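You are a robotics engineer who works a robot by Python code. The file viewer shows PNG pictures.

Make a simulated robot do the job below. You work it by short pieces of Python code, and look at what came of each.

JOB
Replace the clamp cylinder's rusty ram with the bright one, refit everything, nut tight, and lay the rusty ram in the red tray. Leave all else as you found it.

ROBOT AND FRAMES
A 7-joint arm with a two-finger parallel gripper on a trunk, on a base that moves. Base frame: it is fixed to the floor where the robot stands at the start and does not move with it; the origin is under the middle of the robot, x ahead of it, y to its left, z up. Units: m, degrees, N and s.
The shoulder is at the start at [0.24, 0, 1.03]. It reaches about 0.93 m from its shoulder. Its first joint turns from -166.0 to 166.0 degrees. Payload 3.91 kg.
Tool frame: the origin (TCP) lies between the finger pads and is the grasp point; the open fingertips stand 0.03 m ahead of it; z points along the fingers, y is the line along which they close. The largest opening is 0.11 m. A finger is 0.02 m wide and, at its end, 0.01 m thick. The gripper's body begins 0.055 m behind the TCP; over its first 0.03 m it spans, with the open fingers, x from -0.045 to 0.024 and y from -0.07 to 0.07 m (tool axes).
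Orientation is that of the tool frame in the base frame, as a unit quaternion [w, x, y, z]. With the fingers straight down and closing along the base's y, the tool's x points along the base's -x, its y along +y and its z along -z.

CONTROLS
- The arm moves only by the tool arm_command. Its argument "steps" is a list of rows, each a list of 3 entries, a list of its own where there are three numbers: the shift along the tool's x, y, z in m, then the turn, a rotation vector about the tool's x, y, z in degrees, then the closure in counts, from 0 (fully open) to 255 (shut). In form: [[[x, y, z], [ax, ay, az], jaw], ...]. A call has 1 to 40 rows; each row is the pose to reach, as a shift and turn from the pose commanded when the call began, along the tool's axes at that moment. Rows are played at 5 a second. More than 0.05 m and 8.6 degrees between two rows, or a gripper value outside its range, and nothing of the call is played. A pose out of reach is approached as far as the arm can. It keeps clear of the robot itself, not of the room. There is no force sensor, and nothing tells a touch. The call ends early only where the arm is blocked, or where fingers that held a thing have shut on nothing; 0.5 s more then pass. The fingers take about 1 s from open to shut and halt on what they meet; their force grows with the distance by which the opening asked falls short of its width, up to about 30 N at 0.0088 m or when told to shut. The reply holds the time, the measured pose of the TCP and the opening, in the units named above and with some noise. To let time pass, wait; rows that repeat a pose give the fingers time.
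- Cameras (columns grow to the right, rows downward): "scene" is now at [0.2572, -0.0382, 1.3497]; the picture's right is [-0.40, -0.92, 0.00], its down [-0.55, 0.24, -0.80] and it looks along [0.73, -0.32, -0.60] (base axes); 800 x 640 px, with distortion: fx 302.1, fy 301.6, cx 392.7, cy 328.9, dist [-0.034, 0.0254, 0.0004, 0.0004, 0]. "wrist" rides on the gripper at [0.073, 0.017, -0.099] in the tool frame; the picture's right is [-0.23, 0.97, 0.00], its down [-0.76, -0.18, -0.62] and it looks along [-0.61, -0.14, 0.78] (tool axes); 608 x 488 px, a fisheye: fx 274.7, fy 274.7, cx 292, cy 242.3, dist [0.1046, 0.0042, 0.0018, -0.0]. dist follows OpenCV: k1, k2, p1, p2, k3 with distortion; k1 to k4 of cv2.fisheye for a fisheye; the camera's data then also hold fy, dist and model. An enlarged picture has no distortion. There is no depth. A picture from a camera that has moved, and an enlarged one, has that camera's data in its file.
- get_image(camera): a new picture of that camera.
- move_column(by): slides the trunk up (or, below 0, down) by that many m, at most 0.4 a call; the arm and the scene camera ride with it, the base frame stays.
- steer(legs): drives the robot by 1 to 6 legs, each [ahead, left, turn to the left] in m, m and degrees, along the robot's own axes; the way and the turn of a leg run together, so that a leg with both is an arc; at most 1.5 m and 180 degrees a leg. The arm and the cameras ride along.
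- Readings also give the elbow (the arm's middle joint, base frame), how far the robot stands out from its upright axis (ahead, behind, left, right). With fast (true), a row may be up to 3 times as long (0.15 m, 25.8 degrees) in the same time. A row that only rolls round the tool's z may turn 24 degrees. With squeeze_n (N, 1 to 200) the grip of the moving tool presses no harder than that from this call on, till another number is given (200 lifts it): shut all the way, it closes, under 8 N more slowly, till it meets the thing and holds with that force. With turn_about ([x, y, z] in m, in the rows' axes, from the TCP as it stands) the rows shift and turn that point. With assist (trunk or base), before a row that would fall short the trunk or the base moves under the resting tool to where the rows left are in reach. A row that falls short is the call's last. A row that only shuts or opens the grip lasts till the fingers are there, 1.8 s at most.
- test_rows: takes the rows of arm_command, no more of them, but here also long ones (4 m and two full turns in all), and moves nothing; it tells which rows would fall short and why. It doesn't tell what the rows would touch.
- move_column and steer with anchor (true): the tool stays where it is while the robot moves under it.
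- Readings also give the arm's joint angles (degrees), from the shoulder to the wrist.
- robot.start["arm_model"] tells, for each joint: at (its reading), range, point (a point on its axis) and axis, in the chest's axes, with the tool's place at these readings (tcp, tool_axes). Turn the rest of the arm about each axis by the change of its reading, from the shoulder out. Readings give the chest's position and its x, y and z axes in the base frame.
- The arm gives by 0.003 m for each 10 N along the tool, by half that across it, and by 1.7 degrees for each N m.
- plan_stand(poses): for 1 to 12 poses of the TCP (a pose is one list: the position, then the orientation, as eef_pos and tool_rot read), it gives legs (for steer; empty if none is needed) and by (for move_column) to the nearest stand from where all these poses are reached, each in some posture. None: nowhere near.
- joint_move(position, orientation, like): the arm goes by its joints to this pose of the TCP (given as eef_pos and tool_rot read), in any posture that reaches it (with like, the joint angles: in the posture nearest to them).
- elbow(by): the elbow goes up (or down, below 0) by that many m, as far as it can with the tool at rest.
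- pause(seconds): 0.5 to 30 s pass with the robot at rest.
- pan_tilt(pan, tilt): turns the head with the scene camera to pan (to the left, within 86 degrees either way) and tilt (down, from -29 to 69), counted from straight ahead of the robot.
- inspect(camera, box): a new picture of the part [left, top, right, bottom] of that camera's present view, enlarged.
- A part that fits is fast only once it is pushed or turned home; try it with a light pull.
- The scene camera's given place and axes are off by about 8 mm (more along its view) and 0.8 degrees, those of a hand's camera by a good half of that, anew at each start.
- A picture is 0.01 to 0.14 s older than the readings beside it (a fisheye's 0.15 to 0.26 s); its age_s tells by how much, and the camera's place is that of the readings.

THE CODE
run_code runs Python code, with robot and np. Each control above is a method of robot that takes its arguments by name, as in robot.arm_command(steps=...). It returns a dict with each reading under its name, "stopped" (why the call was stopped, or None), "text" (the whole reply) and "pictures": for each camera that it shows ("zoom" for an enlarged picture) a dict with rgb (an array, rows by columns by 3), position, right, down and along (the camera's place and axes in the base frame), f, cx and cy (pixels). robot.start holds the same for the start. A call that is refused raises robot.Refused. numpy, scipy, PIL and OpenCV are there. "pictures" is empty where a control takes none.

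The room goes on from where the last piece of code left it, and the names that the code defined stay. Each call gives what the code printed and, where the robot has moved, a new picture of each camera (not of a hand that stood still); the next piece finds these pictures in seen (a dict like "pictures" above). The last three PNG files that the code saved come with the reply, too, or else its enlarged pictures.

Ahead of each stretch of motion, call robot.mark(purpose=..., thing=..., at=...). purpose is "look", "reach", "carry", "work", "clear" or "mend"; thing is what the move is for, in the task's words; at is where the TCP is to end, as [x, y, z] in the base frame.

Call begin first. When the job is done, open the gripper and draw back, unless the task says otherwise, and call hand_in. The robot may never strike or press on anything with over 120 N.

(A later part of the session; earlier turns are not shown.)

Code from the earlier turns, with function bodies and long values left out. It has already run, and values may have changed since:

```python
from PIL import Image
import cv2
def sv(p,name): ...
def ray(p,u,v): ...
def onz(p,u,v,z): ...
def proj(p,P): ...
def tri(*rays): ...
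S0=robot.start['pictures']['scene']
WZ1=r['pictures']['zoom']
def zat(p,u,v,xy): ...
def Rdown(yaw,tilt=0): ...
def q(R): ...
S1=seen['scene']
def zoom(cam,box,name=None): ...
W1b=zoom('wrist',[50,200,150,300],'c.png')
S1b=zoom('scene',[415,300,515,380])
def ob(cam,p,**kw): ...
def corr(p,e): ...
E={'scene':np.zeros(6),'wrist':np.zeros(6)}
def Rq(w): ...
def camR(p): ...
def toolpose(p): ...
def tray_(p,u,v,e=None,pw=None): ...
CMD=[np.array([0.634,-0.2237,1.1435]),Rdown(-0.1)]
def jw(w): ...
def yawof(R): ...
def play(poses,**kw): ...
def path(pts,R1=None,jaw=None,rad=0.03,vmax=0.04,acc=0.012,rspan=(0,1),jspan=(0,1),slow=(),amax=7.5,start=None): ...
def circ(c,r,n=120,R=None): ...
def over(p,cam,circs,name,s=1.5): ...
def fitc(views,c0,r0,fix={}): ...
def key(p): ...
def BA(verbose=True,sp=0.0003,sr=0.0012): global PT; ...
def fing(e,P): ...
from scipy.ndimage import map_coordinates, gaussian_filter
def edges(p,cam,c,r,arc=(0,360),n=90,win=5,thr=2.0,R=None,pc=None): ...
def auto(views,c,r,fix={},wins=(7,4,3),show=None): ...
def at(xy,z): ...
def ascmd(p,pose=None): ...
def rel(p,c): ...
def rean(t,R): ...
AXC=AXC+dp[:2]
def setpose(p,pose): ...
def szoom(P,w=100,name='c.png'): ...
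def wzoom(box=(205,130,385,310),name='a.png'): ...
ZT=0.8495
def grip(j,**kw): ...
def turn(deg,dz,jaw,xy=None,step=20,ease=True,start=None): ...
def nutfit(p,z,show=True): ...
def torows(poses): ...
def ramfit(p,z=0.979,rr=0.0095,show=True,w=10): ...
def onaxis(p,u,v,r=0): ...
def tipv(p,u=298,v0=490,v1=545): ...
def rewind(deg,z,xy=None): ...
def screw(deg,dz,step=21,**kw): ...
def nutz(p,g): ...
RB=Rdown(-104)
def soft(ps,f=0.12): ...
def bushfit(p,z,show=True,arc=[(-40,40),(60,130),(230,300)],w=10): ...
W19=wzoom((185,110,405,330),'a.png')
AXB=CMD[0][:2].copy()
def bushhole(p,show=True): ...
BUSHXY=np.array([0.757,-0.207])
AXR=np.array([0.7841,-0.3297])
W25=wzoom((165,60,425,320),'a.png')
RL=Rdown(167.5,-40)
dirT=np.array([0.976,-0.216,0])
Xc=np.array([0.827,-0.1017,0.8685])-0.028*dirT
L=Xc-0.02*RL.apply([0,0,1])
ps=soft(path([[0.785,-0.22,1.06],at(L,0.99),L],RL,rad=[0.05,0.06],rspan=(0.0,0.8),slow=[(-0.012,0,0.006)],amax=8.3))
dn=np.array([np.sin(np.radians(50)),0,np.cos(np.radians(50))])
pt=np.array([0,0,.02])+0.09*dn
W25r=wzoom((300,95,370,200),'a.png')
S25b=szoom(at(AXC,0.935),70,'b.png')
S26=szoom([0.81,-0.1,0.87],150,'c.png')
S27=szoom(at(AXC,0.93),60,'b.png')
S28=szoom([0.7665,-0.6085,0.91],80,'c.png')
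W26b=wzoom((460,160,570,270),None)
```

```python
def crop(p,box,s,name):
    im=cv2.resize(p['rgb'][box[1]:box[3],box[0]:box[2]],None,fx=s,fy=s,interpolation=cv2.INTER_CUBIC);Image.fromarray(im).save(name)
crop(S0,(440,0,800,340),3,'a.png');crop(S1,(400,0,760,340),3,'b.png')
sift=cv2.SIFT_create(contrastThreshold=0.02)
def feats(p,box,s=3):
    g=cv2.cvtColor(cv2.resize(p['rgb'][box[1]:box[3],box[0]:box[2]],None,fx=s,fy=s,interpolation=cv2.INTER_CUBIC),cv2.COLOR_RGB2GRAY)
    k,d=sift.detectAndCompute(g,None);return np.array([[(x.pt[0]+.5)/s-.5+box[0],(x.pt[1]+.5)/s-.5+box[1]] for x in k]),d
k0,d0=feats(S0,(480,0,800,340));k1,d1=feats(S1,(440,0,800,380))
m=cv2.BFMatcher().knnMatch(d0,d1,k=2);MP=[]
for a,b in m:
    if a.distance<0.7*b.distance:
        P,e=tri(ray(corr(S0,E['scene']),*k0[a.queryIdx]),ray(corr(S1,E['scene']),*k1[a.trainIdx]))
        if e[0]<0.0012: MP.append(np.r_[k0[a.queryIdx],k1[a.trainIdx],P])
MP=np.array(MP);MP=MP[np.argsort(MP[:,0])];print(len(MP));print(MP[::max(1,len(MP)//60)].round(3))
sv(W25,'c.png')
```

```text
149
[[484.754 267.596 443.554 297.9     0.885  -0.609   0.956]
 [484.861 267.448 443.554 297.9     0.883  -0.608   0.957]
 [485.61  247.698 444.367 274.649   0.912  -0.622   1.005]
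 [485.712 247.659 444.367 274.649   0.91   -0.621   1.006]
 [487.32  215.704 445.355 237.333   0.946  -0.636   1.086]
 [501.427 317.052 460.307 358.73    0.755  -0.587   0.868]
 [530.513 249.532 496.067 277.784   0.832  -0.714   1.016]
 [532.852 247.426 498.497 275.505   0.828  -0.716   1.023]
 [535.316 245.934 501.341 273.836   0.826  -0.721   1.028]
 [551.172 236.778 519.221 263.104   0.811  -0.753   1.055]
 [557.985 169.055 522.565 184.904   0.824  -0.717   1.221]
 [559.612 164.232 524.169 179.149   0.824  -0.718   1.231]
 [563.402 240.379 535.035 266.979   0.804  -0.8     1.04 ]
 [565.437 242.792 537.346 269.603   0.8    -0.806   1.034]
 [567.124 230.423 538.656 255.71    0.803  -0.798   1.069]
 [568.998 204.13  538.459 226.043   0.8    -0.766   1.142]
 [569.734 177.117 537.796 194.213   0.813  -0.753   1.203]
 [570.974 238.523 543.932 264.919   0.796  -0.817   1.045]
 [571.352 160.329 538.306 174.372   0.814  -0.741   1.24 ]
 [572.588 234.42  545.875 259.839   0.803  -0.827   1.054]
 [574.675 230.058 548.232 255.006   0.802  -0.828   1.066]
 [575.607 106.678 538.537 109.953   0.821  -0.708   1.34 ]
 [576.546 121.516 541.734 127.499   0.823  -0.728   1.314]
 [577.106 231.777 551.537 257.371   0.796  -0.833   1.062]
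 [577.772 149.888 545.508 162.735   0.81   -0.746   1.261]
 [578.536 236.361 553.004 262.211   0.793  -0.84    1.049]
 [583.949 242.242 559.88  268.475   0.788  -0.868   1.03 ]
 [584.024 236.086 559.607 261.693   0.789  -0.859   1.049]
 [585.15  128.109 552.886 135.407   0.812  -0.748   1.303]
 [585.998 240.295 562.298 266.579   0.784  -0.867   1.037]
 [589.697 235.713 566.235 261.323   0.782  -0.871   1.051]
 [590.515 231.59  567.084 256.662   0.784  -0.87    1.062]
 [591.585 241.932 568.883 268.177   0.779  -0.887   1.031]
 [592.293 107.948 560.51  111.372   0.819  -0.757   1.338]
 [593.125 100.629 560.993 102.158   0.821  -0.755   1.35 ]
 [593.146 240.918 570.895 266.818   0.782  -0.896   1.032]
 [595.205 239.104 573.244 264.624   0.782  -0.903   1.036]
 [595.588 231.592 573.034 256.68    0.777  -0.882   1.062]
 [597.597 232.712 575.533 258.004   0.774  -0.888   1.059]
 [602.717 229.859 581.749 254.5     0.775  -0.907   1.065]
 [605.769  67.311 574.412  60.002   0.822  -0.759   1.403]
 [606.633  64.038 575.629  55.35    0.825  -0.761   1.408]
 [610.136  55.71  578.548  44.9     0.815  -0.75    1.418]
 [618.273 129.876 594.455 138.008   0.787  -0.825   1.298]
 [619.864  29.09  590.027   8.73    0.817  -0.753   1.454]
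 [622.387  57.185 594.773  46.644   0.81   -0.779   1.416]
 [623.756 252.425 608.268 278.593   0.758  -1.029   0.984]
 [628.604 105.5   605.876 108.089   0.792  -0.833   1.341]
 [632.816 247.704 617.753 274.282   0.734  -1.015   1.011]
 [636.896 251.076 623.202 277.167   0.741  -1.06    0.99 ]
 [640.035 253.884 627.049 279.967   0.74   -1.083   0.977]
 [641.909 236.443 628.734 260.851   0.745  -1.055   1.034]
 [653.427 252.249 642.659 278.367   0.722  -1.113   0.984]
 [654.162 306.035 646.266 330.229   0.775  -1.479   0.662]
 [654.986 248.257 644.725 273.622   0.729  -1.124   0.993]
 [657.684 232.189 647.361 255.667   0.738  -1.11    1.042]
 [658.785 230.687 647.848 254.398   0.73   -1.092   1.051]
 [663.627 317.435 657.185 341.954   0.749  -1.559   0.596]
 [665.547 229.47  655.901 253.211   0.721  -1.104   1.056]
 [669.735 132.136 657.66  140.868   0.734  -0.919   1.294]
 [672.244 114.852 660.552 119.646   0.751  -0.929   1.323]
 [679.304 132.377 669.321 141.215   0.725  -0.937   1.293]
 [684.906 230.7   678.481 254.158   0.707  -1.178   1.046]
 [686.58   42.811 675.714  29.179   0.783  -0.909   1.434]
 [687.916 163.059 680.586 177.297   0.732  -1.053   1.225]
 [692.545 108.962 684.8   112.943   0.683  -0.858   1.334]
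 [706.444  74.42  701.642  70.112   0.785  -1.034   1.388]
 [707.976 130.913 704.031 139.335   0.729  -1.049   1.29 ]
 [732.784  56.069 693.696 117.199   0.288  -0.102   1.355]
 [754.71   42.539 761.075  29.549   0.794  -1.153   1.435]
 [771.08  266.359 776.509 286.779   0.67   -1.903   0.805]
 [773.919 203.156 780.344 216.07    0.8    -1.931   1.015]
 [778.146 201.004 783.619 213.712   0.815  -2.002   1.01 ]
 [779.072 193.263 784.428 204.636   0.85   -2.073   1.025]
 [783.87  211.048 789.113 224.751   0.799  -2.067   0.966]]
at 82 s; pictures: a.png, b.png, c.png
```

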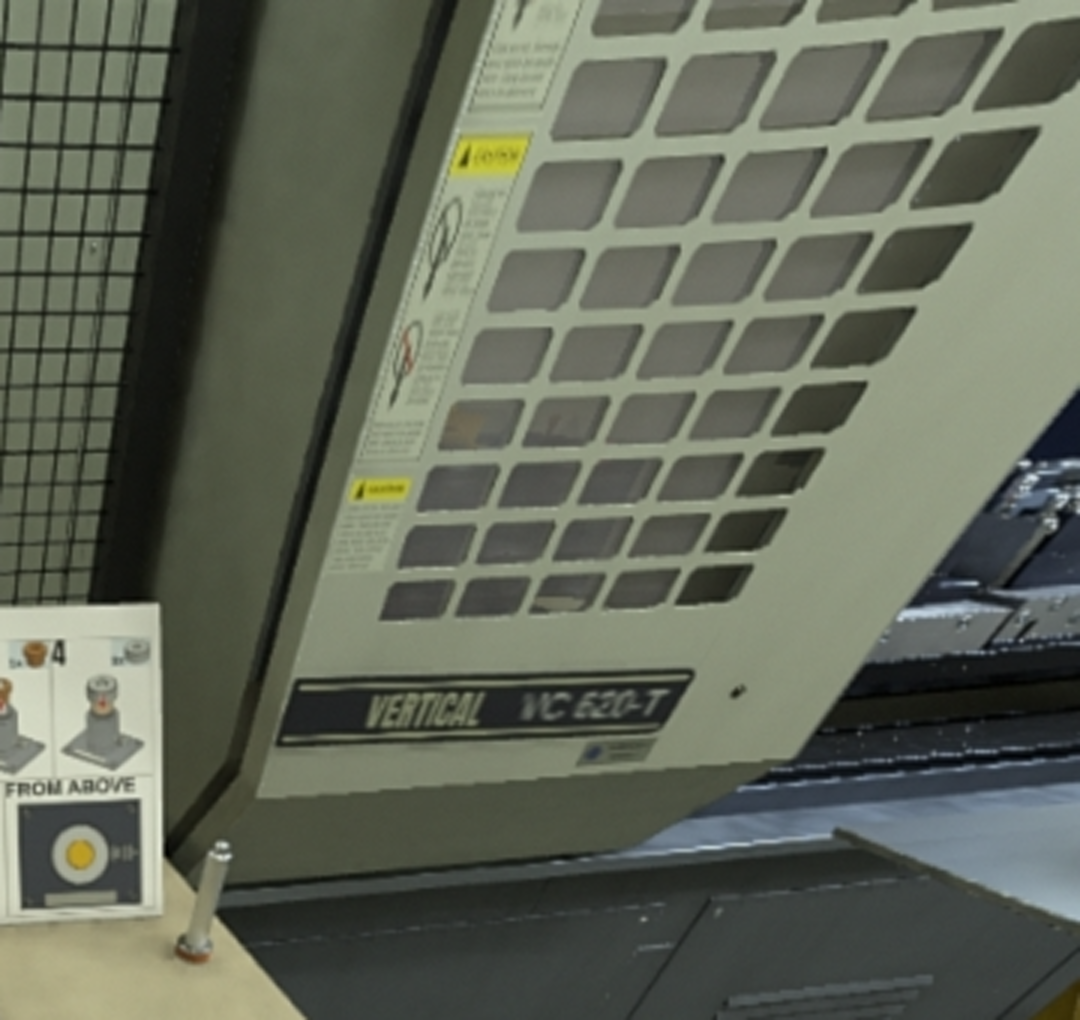

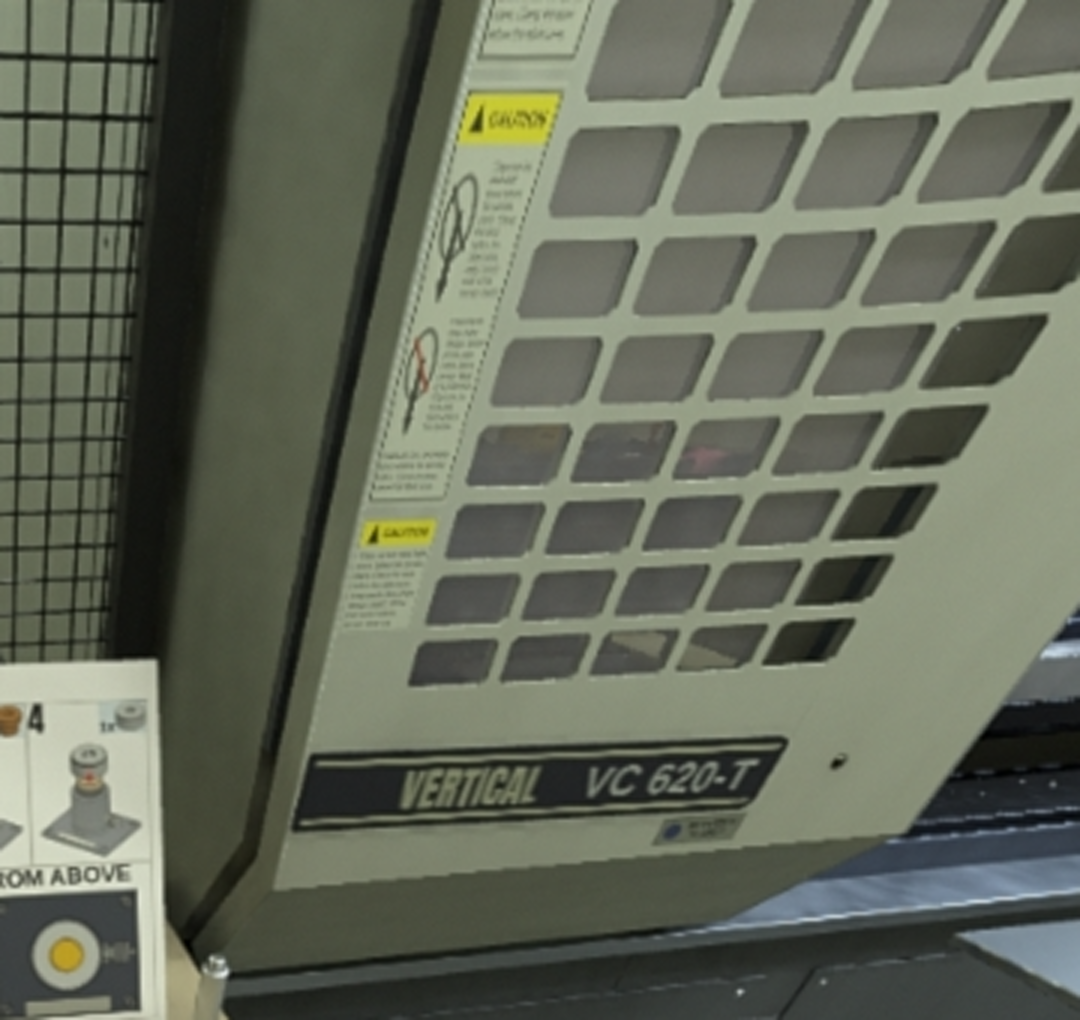

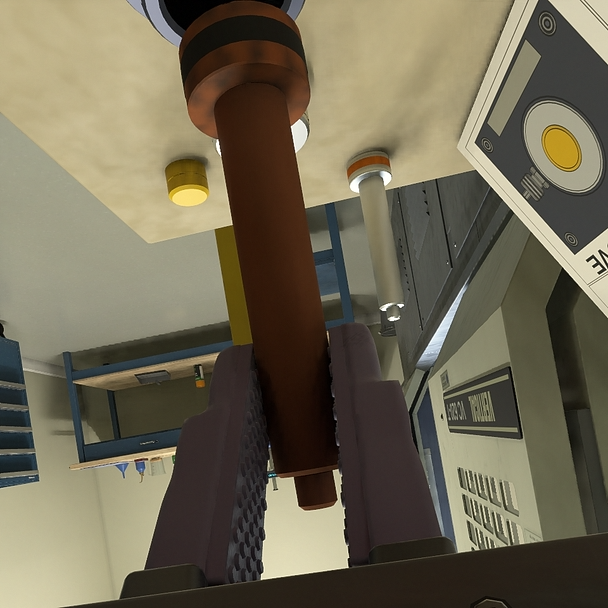

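```python
DE,e=tri(ray(corr(S0,E['scene']),525.3,265.7),ray(corr(S1,E['scene']),491.3,296.3),ray(corr(W25,E['wrist']),501,307),ray(corr(WZ1,E['wrist']),161,449));print(DE,e)
RAMXY=np.array([0.7655,-0.6085]);print(np.linalg.norm(DE[:2]-RAMXY))
RR=Rdown(-145)
st=(CMD[0],CMD[1],jw(0.04))
ps=soft(path([CMD[0]+[-0.015,0.003,0.15],at(RAMXY+[-0.01,0.03],1.06),at(RAMXY,1.012)],RR,jw(0.05),rad=[0.1,0.04],rspan=(0.07,0.75),jspan=(0.1,1),vmax=0.047,amax=8.2,start=st))
for p,R,j in ps: print(p,'tip',p+R.apply([0,0,.03]),'cam',p+R.apply([.1,.02,-.1]),'box',p+R.apply([-.05,0,-.06]))
print(robot.test_rows(steps=torows(ps))['text'])
```

```text
[ 0.839  -0.72    0.9595] [0.0018777640493748207, 0.00037973470255965586, 0.0002637099874896423, 0.0018670143373857267]
0.13352257839345005
[ 0.7864 -0.0927  0.891 ] tip [ 0.8052 -0.0969  0.868 ] cam [ 0.7941 -0.1149  1.0319] box [ 0.7114 -0.0761  0.9048]
[ 0.7845 -0.0924  0.9095] tip [ 0.8034 -0.0965  0.8866] cam [ 0.7923 -0.1145  1.0504] box [ 0.7095 -0.0757  0.9234]
[ 0.7815 -0.0919  0.9395] tip [ 0.8002 -0.0959  0.9164] cam [ 0.7907 -0.1138  1.0804] box [ 0.7065 -0.076   0.9539]
[ 0.7773 -0.0979  0.9802] tip [ 0.7951 -0.1012  0.9562] cam [ 0.7939 -0.1178  1.1206] box [ 0.7022 -0.0856  0.9979]
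[ 0.7728 -0.1231  1.0175] tip [ 0.7892 -0.1255  0.9925] cam [ 0.8001 -0.1396  1.1567] box [ 0.6984 -0.1163  1.0401]
[ 0.7698 -0.1646  1.0359] tip [ 0.7843 -0.166   1.0097] cam [ 0.8092 -0.1759  1.1727] box [ 0.697  -0.1639  1.0643]
[ 0.768  -0.2102  1.0403] tip [ 0.7803 -0.2108  1.0129] cam [ 0.8201 -0.2147  1.1732] box [ 0.6983 -0.216   1.0749]
[ 0.7665 -0.2561  1.0427] tip [ 0.7762 -0.256   1.0144] cam [ 0.8303 -0.2522  1.1704] box [ 0.701  -0.2681  1.0836]
[ 0.7649 -0.3019  1.0452] tip [ 0.7721 -0.3015  1.016 ] cam [ 0.8391 -0.2889  1.1666] box [ 0.7049 -0.3195  1.092 ]
[ 0.7633 -0.3478  1.0476] tip [ 0.768  -0.3472  1.018 ] cam [ 0.8457 -0.3254  1.1622] box [ 0.7093 -0.3699  1.0995]
[ 0.7618 -0.3936  1.0501] tip [ 0.7642 -0.3932  1.0202] cam [ 0.85   -0.3626  1.1581] box [ 0.7136 -0.4191  1.106 ]
[ 0.7602 -0.4394  1.0525] tip [ 0.7609 -0.4393  1.0226] cam [ 0.8523 -0.4014  1.1549] box [ 0.7171 -0.4673  1.1114]
[ 0.7587 -0.4853  1.055 ] tip [ 0.7587 -0.4853  1.025 ] cam [ 0.8521 -0.4443  1.155 ] box [ 0.7177 -0.514   1.115 ]
[ 0.7571 -0.5311  1.0575] tip [ 0.7571 -0.5311  1.0275] cam [ 0.8505 -0.4901  1.1575] box [ 0.7162 -0.5598  1.1175]
[ 0.7574 -0.5717  1.0521] tip [ 0.7574 -0.5717  1.0221] cam [ 0.8508 -0.5308  1.1521] box [ 0.7165 -0.6004  1.1121]
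[ 0.7611 -0.5947  1.0334] tip [ 0.7611 -0.5947  1.0034] cam [ 0.8544 -0.5537  1.1334] box [ 0.7201 -0.6233  1.0934]
[ 0.7642 -0.6047  1.018 ] tip [ 0.7642 -0.6047  0.988 ] cam [ 0.8576 -0.5638  1.118 ] box [ 0.7233 -0.6334  1.078 ]
[ 0.7653 -0.608   1.0127] tip [ 0.7653 -0.608   0.9827] cam [ 0.8587 -0.5671  1.1127] box [ 0.7244 -0.6367  1.0727]
[ 0.7655 -0.6085  1.012 ] tip [ 0.7655 -0.6085  0.982 ] cam [ 0.8589 -0.5675  1.112 ] box [ 0.7245 -0.6372  1.072 ]
every row is in reach
at 82 s; pictures: scene, wrist
```

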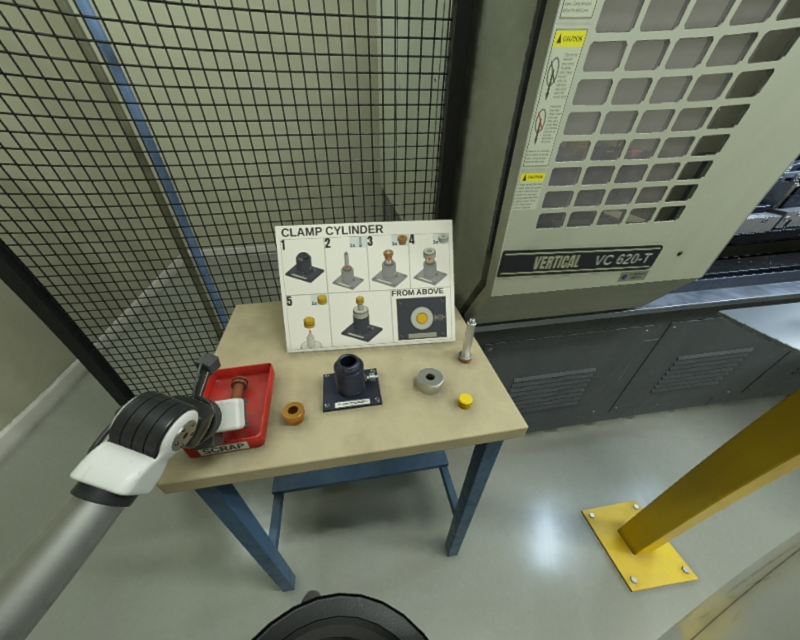

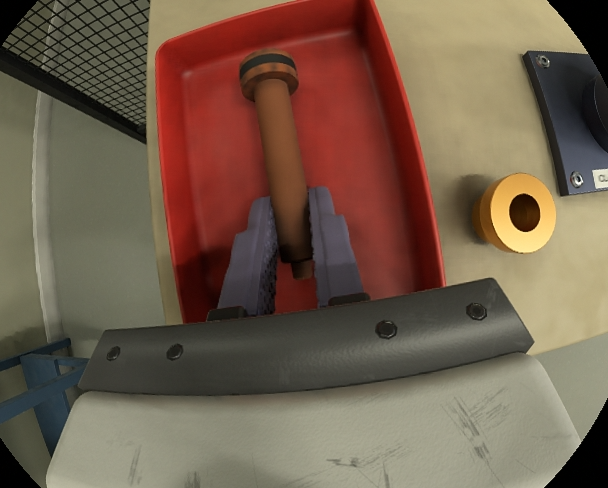

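```python
robot.mark(purpose='clear',thing='rusty ram',at=at(CMD[0],CMD[0][2]))
r=grip(jw(0.04))
ZR=0.956
robot.mark(purpose='reach',thing='bright ram',at=at(RAMXY,ZR))
ps=soft(path([CMD[0]+[-0.015,0.003,0.135],at(RAMXY,1.055),at(RAMXY,ZR)],RR,jw(0.05),rad=[0.09,0.045],rspan=(0.07,0.72),jspan=(0.1,1),vmax=0.045,amax=8.2,slow=[(-0.085,0,0.02)]))
t=robot.test_rows(steps=torows(ps))['text'];print(t,len(ps))
if t.startswith('every'):
    r=play(ps)
    W29=wzoom((195,90,395,310),'a.png');S29=szoom(at(RAMXY,0.93),100,'c.png')
    S29t=szoom([0.81,-0.1,0.87],150,'b.png')
```

```text
stopped None t 82.8 w 0.0404 rows 1 joints [-88.3, 72.5, 79.8, 133.9, 116.0, 74.6, -29.9] chest [0.2391, -0.2004, 1.0299]
 cmd [ 0.7871 -0.0929  0.8838] eef-cmd [-0.421   0.9695  0.1791] cam-cmd [ 0.2   0.15 -0.76] rot eef [0.03 0.14 0.05] rot cam [0.11 0.03 0.11]
every row is in reach 23
stopped None t 87.6 w 0.0504 rows 23 joints [3.6, 103.8, 87.0, 77.9, 77.0, 95.8, -117.8] chest [0.2391, -0.2004, 1.0299]
 cmd [ 0.7655 -0.6085  0.956 ] eef-cmd [-1.5 -1.3  1.1] cam-cmd [-0.18 -0.05 -1.51] rot eef [0.07 0.14 0.17] rot cam [0.15 0.05 0.14]
at 88 s; pictures: scene, wrist, a.png, c.png, b.png
```

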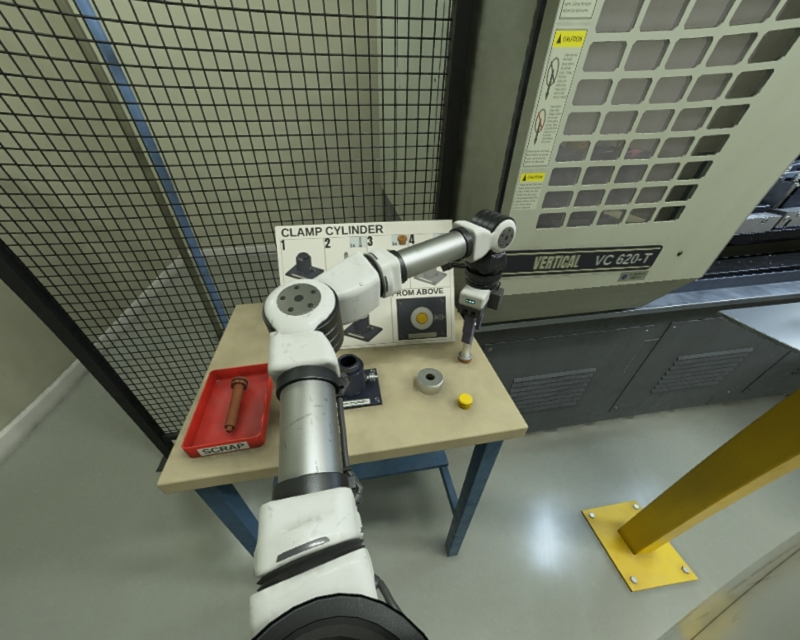

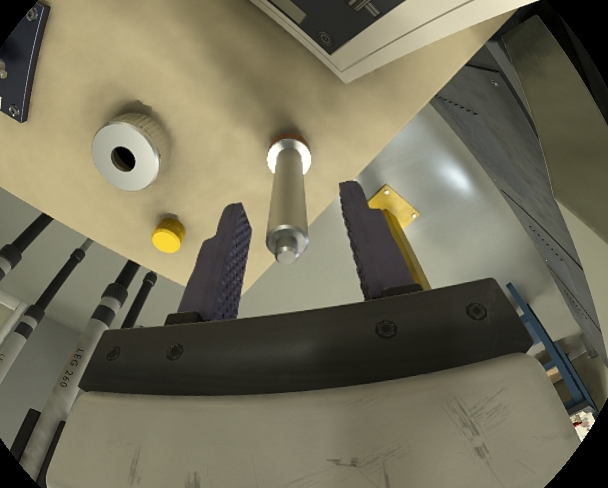

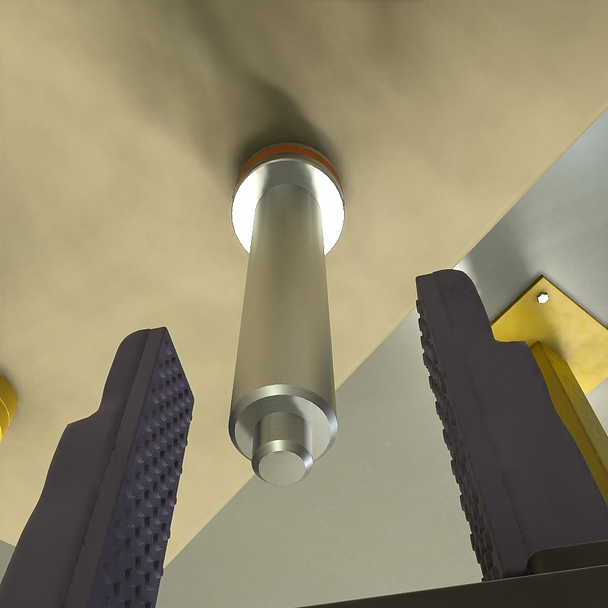

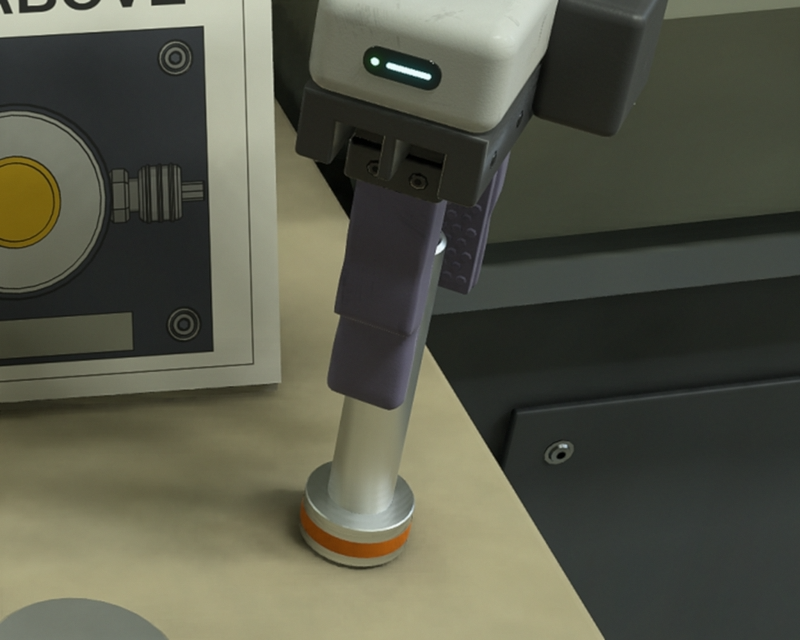

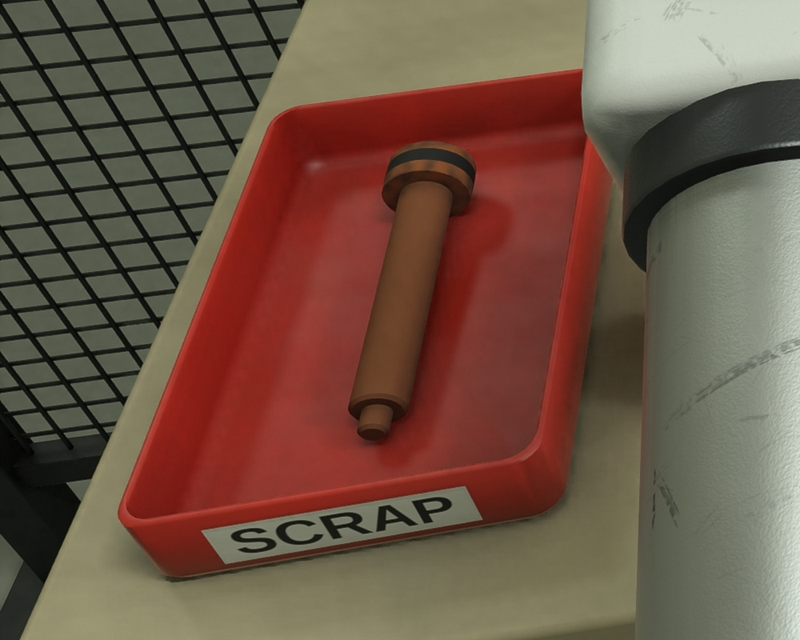

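```python
def byr(p,c,r0):
    pc=corr(p,E['wrist']);X=pc['position']+(c[0][:3]-pc['position'])*r0/c[0][3]
    return (p['R'].inv().apply(X-p['tcp'])*1000).round(2)
def brightfit(p,uv1,uv2,dz=0.0035):
    pc=corr(p,E['wrist']);z1=p['tcp'][2]+dz;z2=z1-0.0965
    c1=auto([('wrist',p,[(-135,135)])],onz(pc,*uv1,z1),.0095,dict(z=z1),wins=(4,3,2));print('shoulder',rel(p,c1),byr(p,c1,.0095))
    c2=auto([('wrist',p,[(55,135),(225,305)])],onz(pc,*uv2,z2),.0159,dict(z=z2),wins=(5,3,2));print('piston',rel(p,c2),byr(p,c2,.0159))
    over(p,'wrist',[(c[0][:3],c[0][3]) for c in (c1,c2)],'a.png');return c1,c2
c1,c2=brightfit(W29,(283,428),(288.5,213))
```

```text
shoulder (array([ 3.48, -2.02, -3.5 ]), array([ 0.7672, -0.6048,  0.9595,  0.0092]), (0.107, [58])) [ 1.2  -2.6  -0.55]
piston (array([ 2.11, -2.32, 93.  ]), array([ 0.7659, -0.6054,  0.863 ,  0.0155]), (0.039, [39])) [ 0.42 -2.75 97.4 ]
at 88 s; pictures: a.png
```

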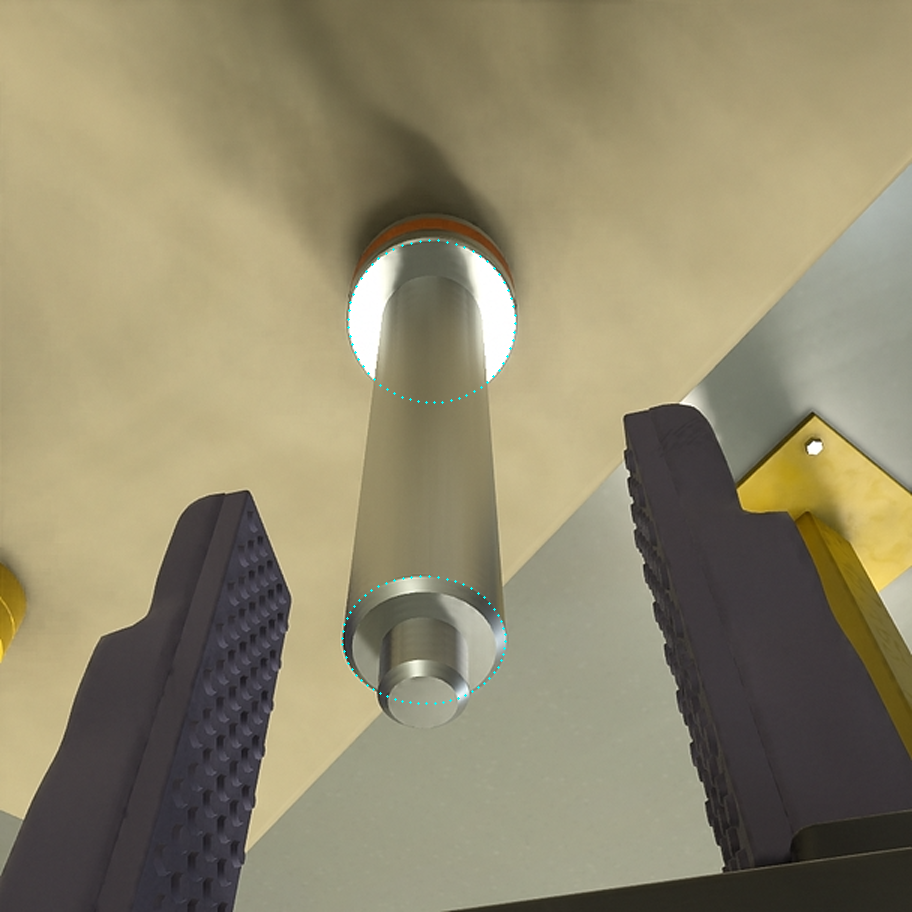

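```python
p=CMD[0]+CMD[1].apply([0.0014,-0.0022,0])
r=play([(p,CMD[1],jw(0.04)),(p,CMD[1],255)])
W30=wzoom((195,90,395,310),None);c1,c2=brightfit(W30,(296,434),(297,216),0.0015)
assert 0.016<r['width']<0.021
ZH=ZR+(0.9355+0.008-ZT)
robot.mark(purpose='carry',thing='bright ram',at=at(AXB,ZR+0.02))
ps=soft(path([at(p,ZH+0.022),at(AXB,ZH+0.022),at(AXB,ZH)],RB,rad=[0.085,0.02],rspan=(0.3,0.9),vmax=0.04,acc=0.009))
for x in ps: print(x[0],round(x[0][2]-ZR+ZT,4))
t=robot.test_rows(steps=torows(ps))['text'];print(t,len(ps))
if t.startswith('every'):
    r=play(ps)
    W31=wzoom((195,90,395,310),None);c1,c2=brightfit(W31,(296,434),(297,216),0.0015)
    W31b=wzoom((240,90,345,195),'b.png')
    S31=szoom(at(AXC,0.942),66,'c.png')
```

```text
stopped None t 88.7 w 0.0187 rows 2 joints [3.2, 103.9, 87.0, 78.4, 77.0, 95.7, -117.9] chest [0.2391, -0.2003, 1.0299]
 cmd [ 0.7654 -0.6059  0.956 ] eef-cmd [0.7151 0.0949 1.1   ] cam-cmd [ 1.19  0.26 -0.38] rot eef [0.22 0.07 0.17] rot cam [0.21 0.02 0.13]
shoulder (array([ 0.37, -0.61, -1.5 ]), array([ 0.7653, -0.6052,  0.9575,  0.0092]), (0.221, [34])) [-2.43 -1.24  2.03]
piston (array([-1.64, -0.77, 95.  ]), array([ 0.7636, -0.6062,  0.861 ,  0.0159]), (0.089, [40])) [-1.68 -0.78 95.1 ]
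[ 0.7654 -0.6059  0.962 ] 0.8555
[ 0.7654 -0.6059  0.9768] 0.8703
[ 0.7654 -0.6052  1.0006] 0.8941
[ 0.766  -0.5975  1.0322] 0.9257
[ 0.7677 -0.5714  1.0608] 0.9543
[ 0.7703 -0.5335  1.0714] 0.9649
[ 0.7728 -0.4963  1.072 ] 0.9655
[ 0.775  -0.4631  1.072 ] 0.9655
[ 0.7772 -0.4297  1.072 ] 0.9655
[ 0.7797 -0.3924  1.072 ] 0.9655
[ 0.7819 -0.3598  1.072 ] 0.9655
[ 0.7835 -0.3367  1.0686] 0.9621
[ 0.7839 -0.3299  1.0559] 0.9494
[ 0.784  -0.3297  1.0507] 0.9442
[ 0.784  -0.3297  1.05  ] 0.9435
every row is in reach 15
stopped None t 92.1 w 0.0187 rows 15 joints [-38.8, 111.4, 73.5, 100.4, 65.5, 101.5, -143.4] chest [0.2399, -0.201, 1.03]
 cmd [ 0.784  -0.3297  1.05  ] eef-cmd [ 0.0365 -0.9027  0.3   ] cam-cmd [ 0.85 -0.39 -0.44] rot eef [ 0.16 -0.02 -0.06] rot cam [ 0.25  0.24 -0.01]
shoulder (array([ 0.28, -0.48, -1.5 ]), array([ 0.7836, -0.3293,  1.0515,  0.0096]), (0.209, [35])) [ 0.95 -0.33 -2.34]
piston (array([-1.63, -0.69, 95.  ]), array([ 0.7829, -0.3311,  0.955 ,  0.0159]), (0.091, [40])) [-1.4  -0.64 94.44]
at 92 s; pictures: scene, wrist, a.png, b.png, c.png
```

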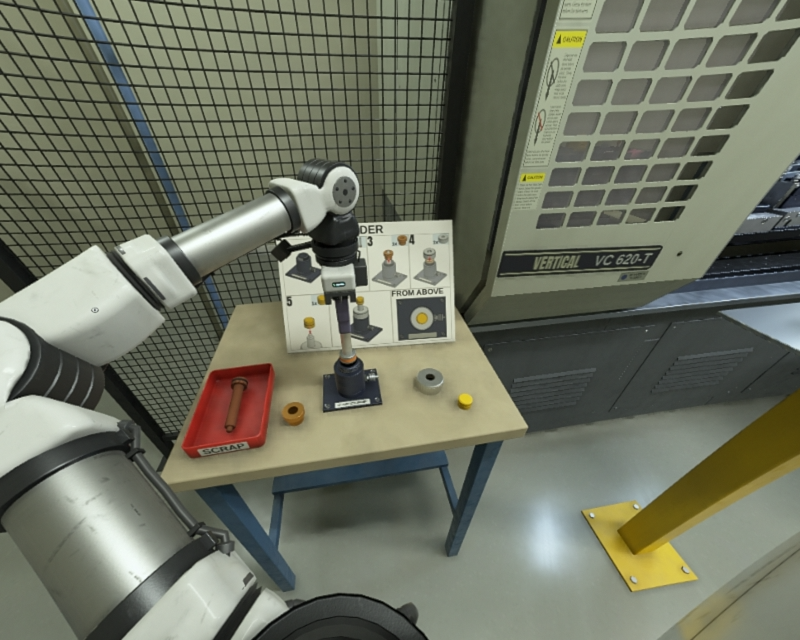

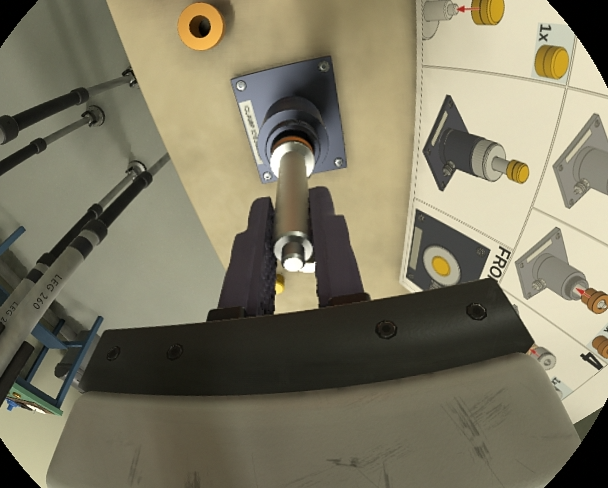

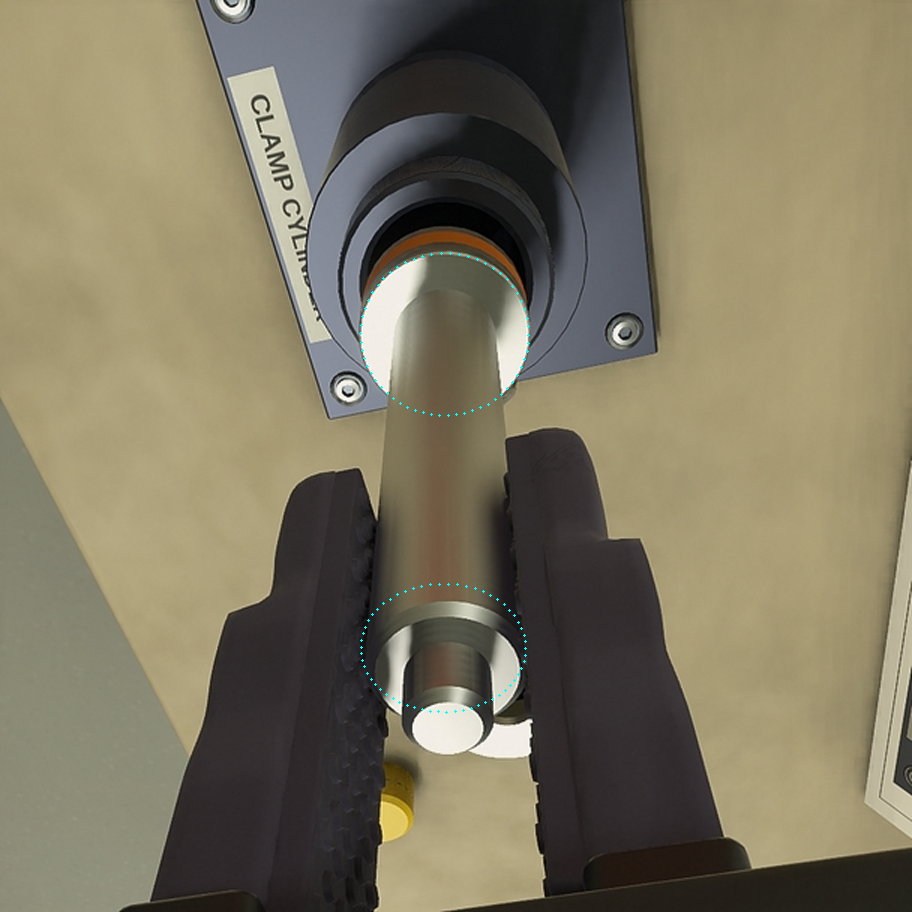

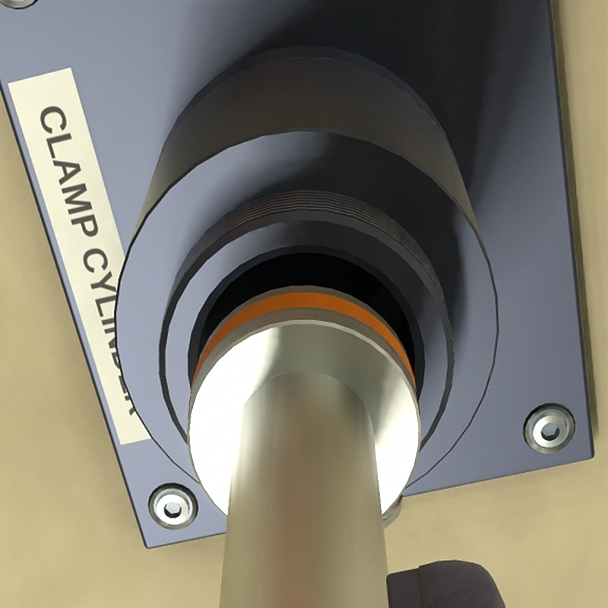

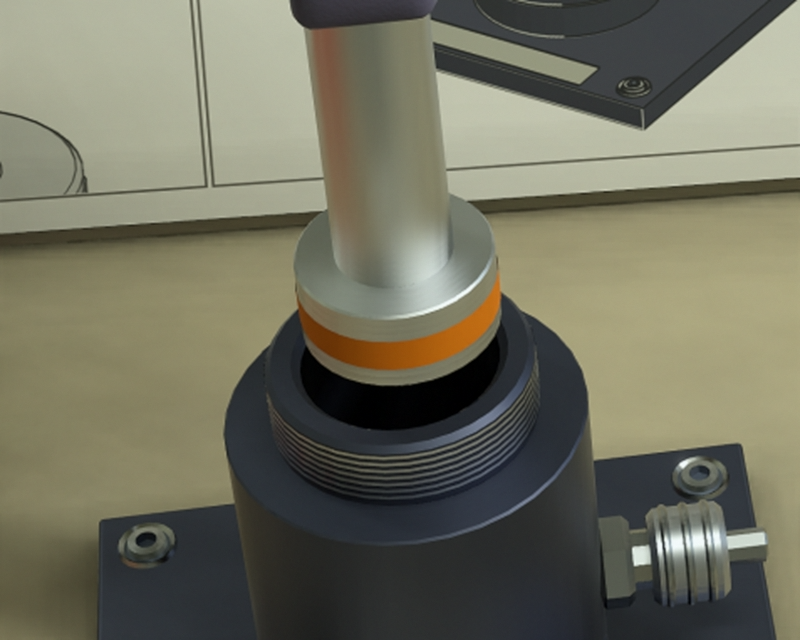

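```python
def lat(cam,p,X):
    o=corr(p,E[cam])['position'];d=(np.array(X[:2])-o[:2]);d/=np.linalg.norm(d);return np.array([-d[1],d[0]])
def offs(sp,sa,sb,wp,wa,wb):
    """offset of a from b, from the across-view parts in the two cameras"""
    ns=lat('scene',sp,sb);nw=lat('wrist',wp,wb)
    return np.linalg.solve(np.array([ns,nw]),[ns@(sa[:2]-sb[:2]),nw@(wa[:2]-wb[:2])])
sb=auto([('scene',S31,(-115,115))],[0.7846,-0.3289,.922],.03,dict(z=.922),wins=(6,3,2));print('s body',sb)
sp_=auto([('scene',S31,(-75,75))],[0.7836,-0.3305,.9445],.0159,dict(z=.9445),wins=(8,3,2));print('s piston bottom',sp_)
st_=auto([('scene',S31,[(80,140),(220,280)])],[0.7836,-0.3305,.957],.0159,dict(z=.957),wins=(10,3,2));print('s piston top',st_)
wb=auto([('wrist',W31b,(-130,130))],at(AXB,.921),.03,dict(z=.921),wins=(8,3,2));print('w body',wb)
wt=auto([('wrist',W31b,(-135,135))],c2[0][:3],.0159,dict(z=.955),wins=(4,3,2));print('w piston top',wt)
over(S31,'scene',[(c[0][:3],c[0][3]) for c in (sb,sp_,st_)],'b.png');over(W31b,'wrist',[(c[0][:3],c[0][3]) for c in (wb,wt)],'a.png')
print(offs(S31,sp_[0],sb[0],W31b,wt[0],wb[0])*1000,offs(S31,st_[0],sb[0],W31b,wt[0],wb[0])*1000)
pc=corr(W31,E['wrist']);z=CMD[0][2]+0.0125
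c=auto([('wrist',W31,(0,360))],onz(pc,298,485,z),.004,dict(z=z),wins=(3,2));print('spigot top',rel(W31,c))
pc=corr(W29,E['wrist']);z=W29['tcp'][2]+0.0125
c=auto([('wrist',W29,(0,360))],onz(pc,282,468,z),.004,dict(z=z),wins=(2,2));print('spigot top before',rel(W29,c))
Sc=corr(S31,E['scene']);im=gaussian_filter(S31['rgb'].astype(float),(1,1,0))
for v in (35,60,100,140,180,205):
    g=np.linalg.norm(np.gradient(im[v-2:v+3].mean(0),axis=0),axis=1);ul=int(307+(v-35)*0.128);ur=int(433+(v-35)*0.1)
    a=ul-5+g[ul-5:ul+6].argmax();b=ur-5+g[ur-5:ur+6].argmax();X=zat(Sc,(a+b)/2,v,sb[0])[0];print(v,a,b,X,lat('scene',S31,sb[0])@(X[:2]-sb[0][:2])*1000)
```

```text
s body (array([ 0.7848, -0.329 ,  0.922 ,  0.03  ]), 0.09, [51])
s piston bottom (array([ 0.7836, -0.3297,  0.9445,  0.0161]), 0.034, [37])
s piston top (array([ 0.7858, -0.3303,  0.957 ,  0.0158]), 0.174, [29])
w body (array([ 0.784 , -0.3295,  0.921 ,  0.0299]), 0.161, [63])
w piston top (array([ 0.783, -0.331,  0.955,  0.016]), 0.152, [63])
[-0.6996 -0.8601] [-0.7186 -0.8989]
spigot top (array([ -1.8 ,  -0.44, -12.5 ]), array([ 0.7831, -0.3313,  1.0625,  0.0039]), (0.075, [88]))
spigot top before (array([  2.55,  -2.23, -12.5 ]), array([ 0.7663, -0.6052,  0.9685,  0.0037]), (0.117, [87]))
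35 304 431 [ 0.7846 -0.3297  1.0022] -0.7332162483942611
60 308 434 [ 0.7846 -0.3298  0.9973] -0.828163382370984
100 313 439 [ 0.7846 -0.3298  0.9893] -0.890885535170703
140 318 442 [ 0.7846 -0.3298  0.9812] -0.8011296658468187
180 324 447 [ 0.7845 -0.3299  0.9729] -0.9421897004751884
205 327 448 [ 0.7846 -0.3298  0.9677] -0.8076677434104914
at 92 s; pictures: b.png, a.png
```

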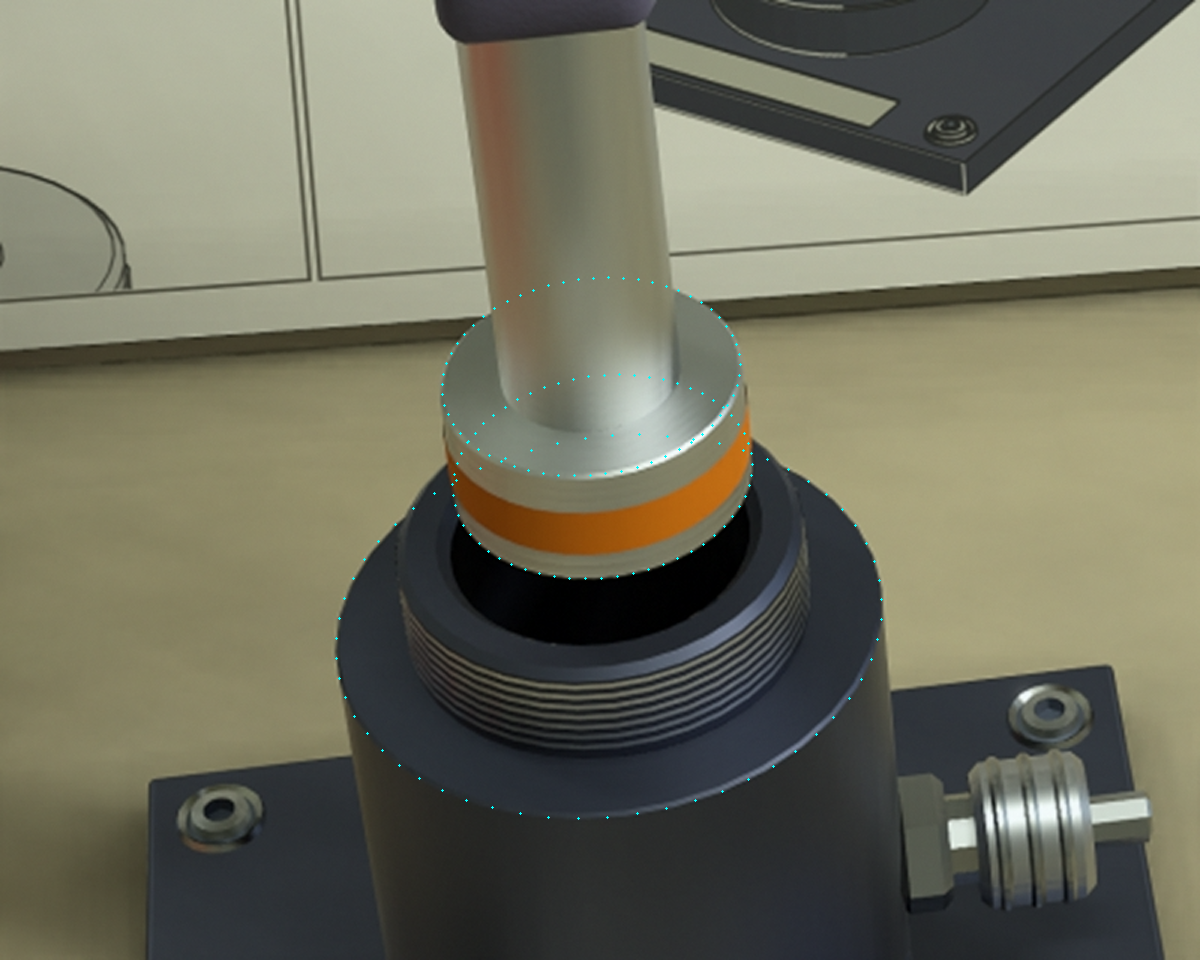

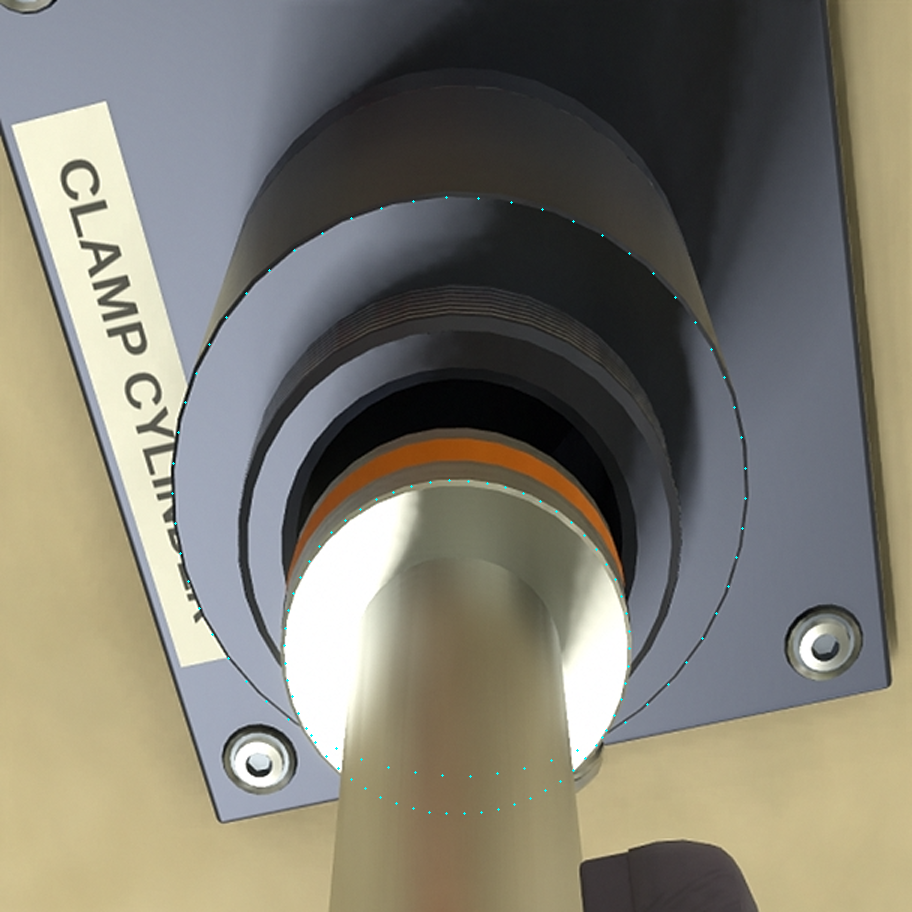

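```python
AXI=CMD[0][:2]+[0.0007,0.0009];ZS=ZR+0.020
robot.mark(purpose='carry',thing='bright ram',at=at(AXI,ZS))
ps=soft(path([at(AXI,ZH-0.003),at(AXI,ZS-0.005)],rad=0.002,vmax=0.012,acc=0.005,slow=[(0,0.018,0.005),(-0.014,0,0.004)]))
r=play(ps)
W32=wzoom((185,110,405,330),'a.png');S32=szoom(at(AXC,0.955),100,'c.png')
def bodyfit(p,show=True,z=.921):
    wb=auto([('wrist',p,(-100,100))],at(p['tcp'],z),.03,dict(z=z),wins=(10,4,2))
    if show: print('w body',rel(p,wb),byr(p,wb,.03))
    return wb
bodyfit(W19);bodyfit(W32,z=.917)
```

```text
stopped None t 95.1 w 0.0187 rows 14 joints [-39.9, 106.0, 79.2, 106.6, 71.5, 95.5, -145.1] chest [0.2389, -0.2006, 1.0296]
 cmd [ 0.7847 -0.3288  0.971 ] eef-cmd [-0.6635 -0.1027  6.    ] cam-cmd [-0.55  0.79  5.03] rot eef [ 0.07 -0.09 -0.06] rot cam [ 0.09  0.06 -0.1 ]
w body (array([-0.77, -0.5 , 45.7 ]), array([ 0.7833, -0.3303,  0.921 ,  0.03  ]), (0.215, [45])) [-0.79 -0.5  45.75]
w body (array([-1.71, -0.43, 54.  ]), array([ 0.7838, -0.3303,  0.917 ,  0.03  ]), (0.171, [48])) [-1.64 -0.42 53.85]
at 95 s; pictures: scene, wrist, a.png, c.png
```

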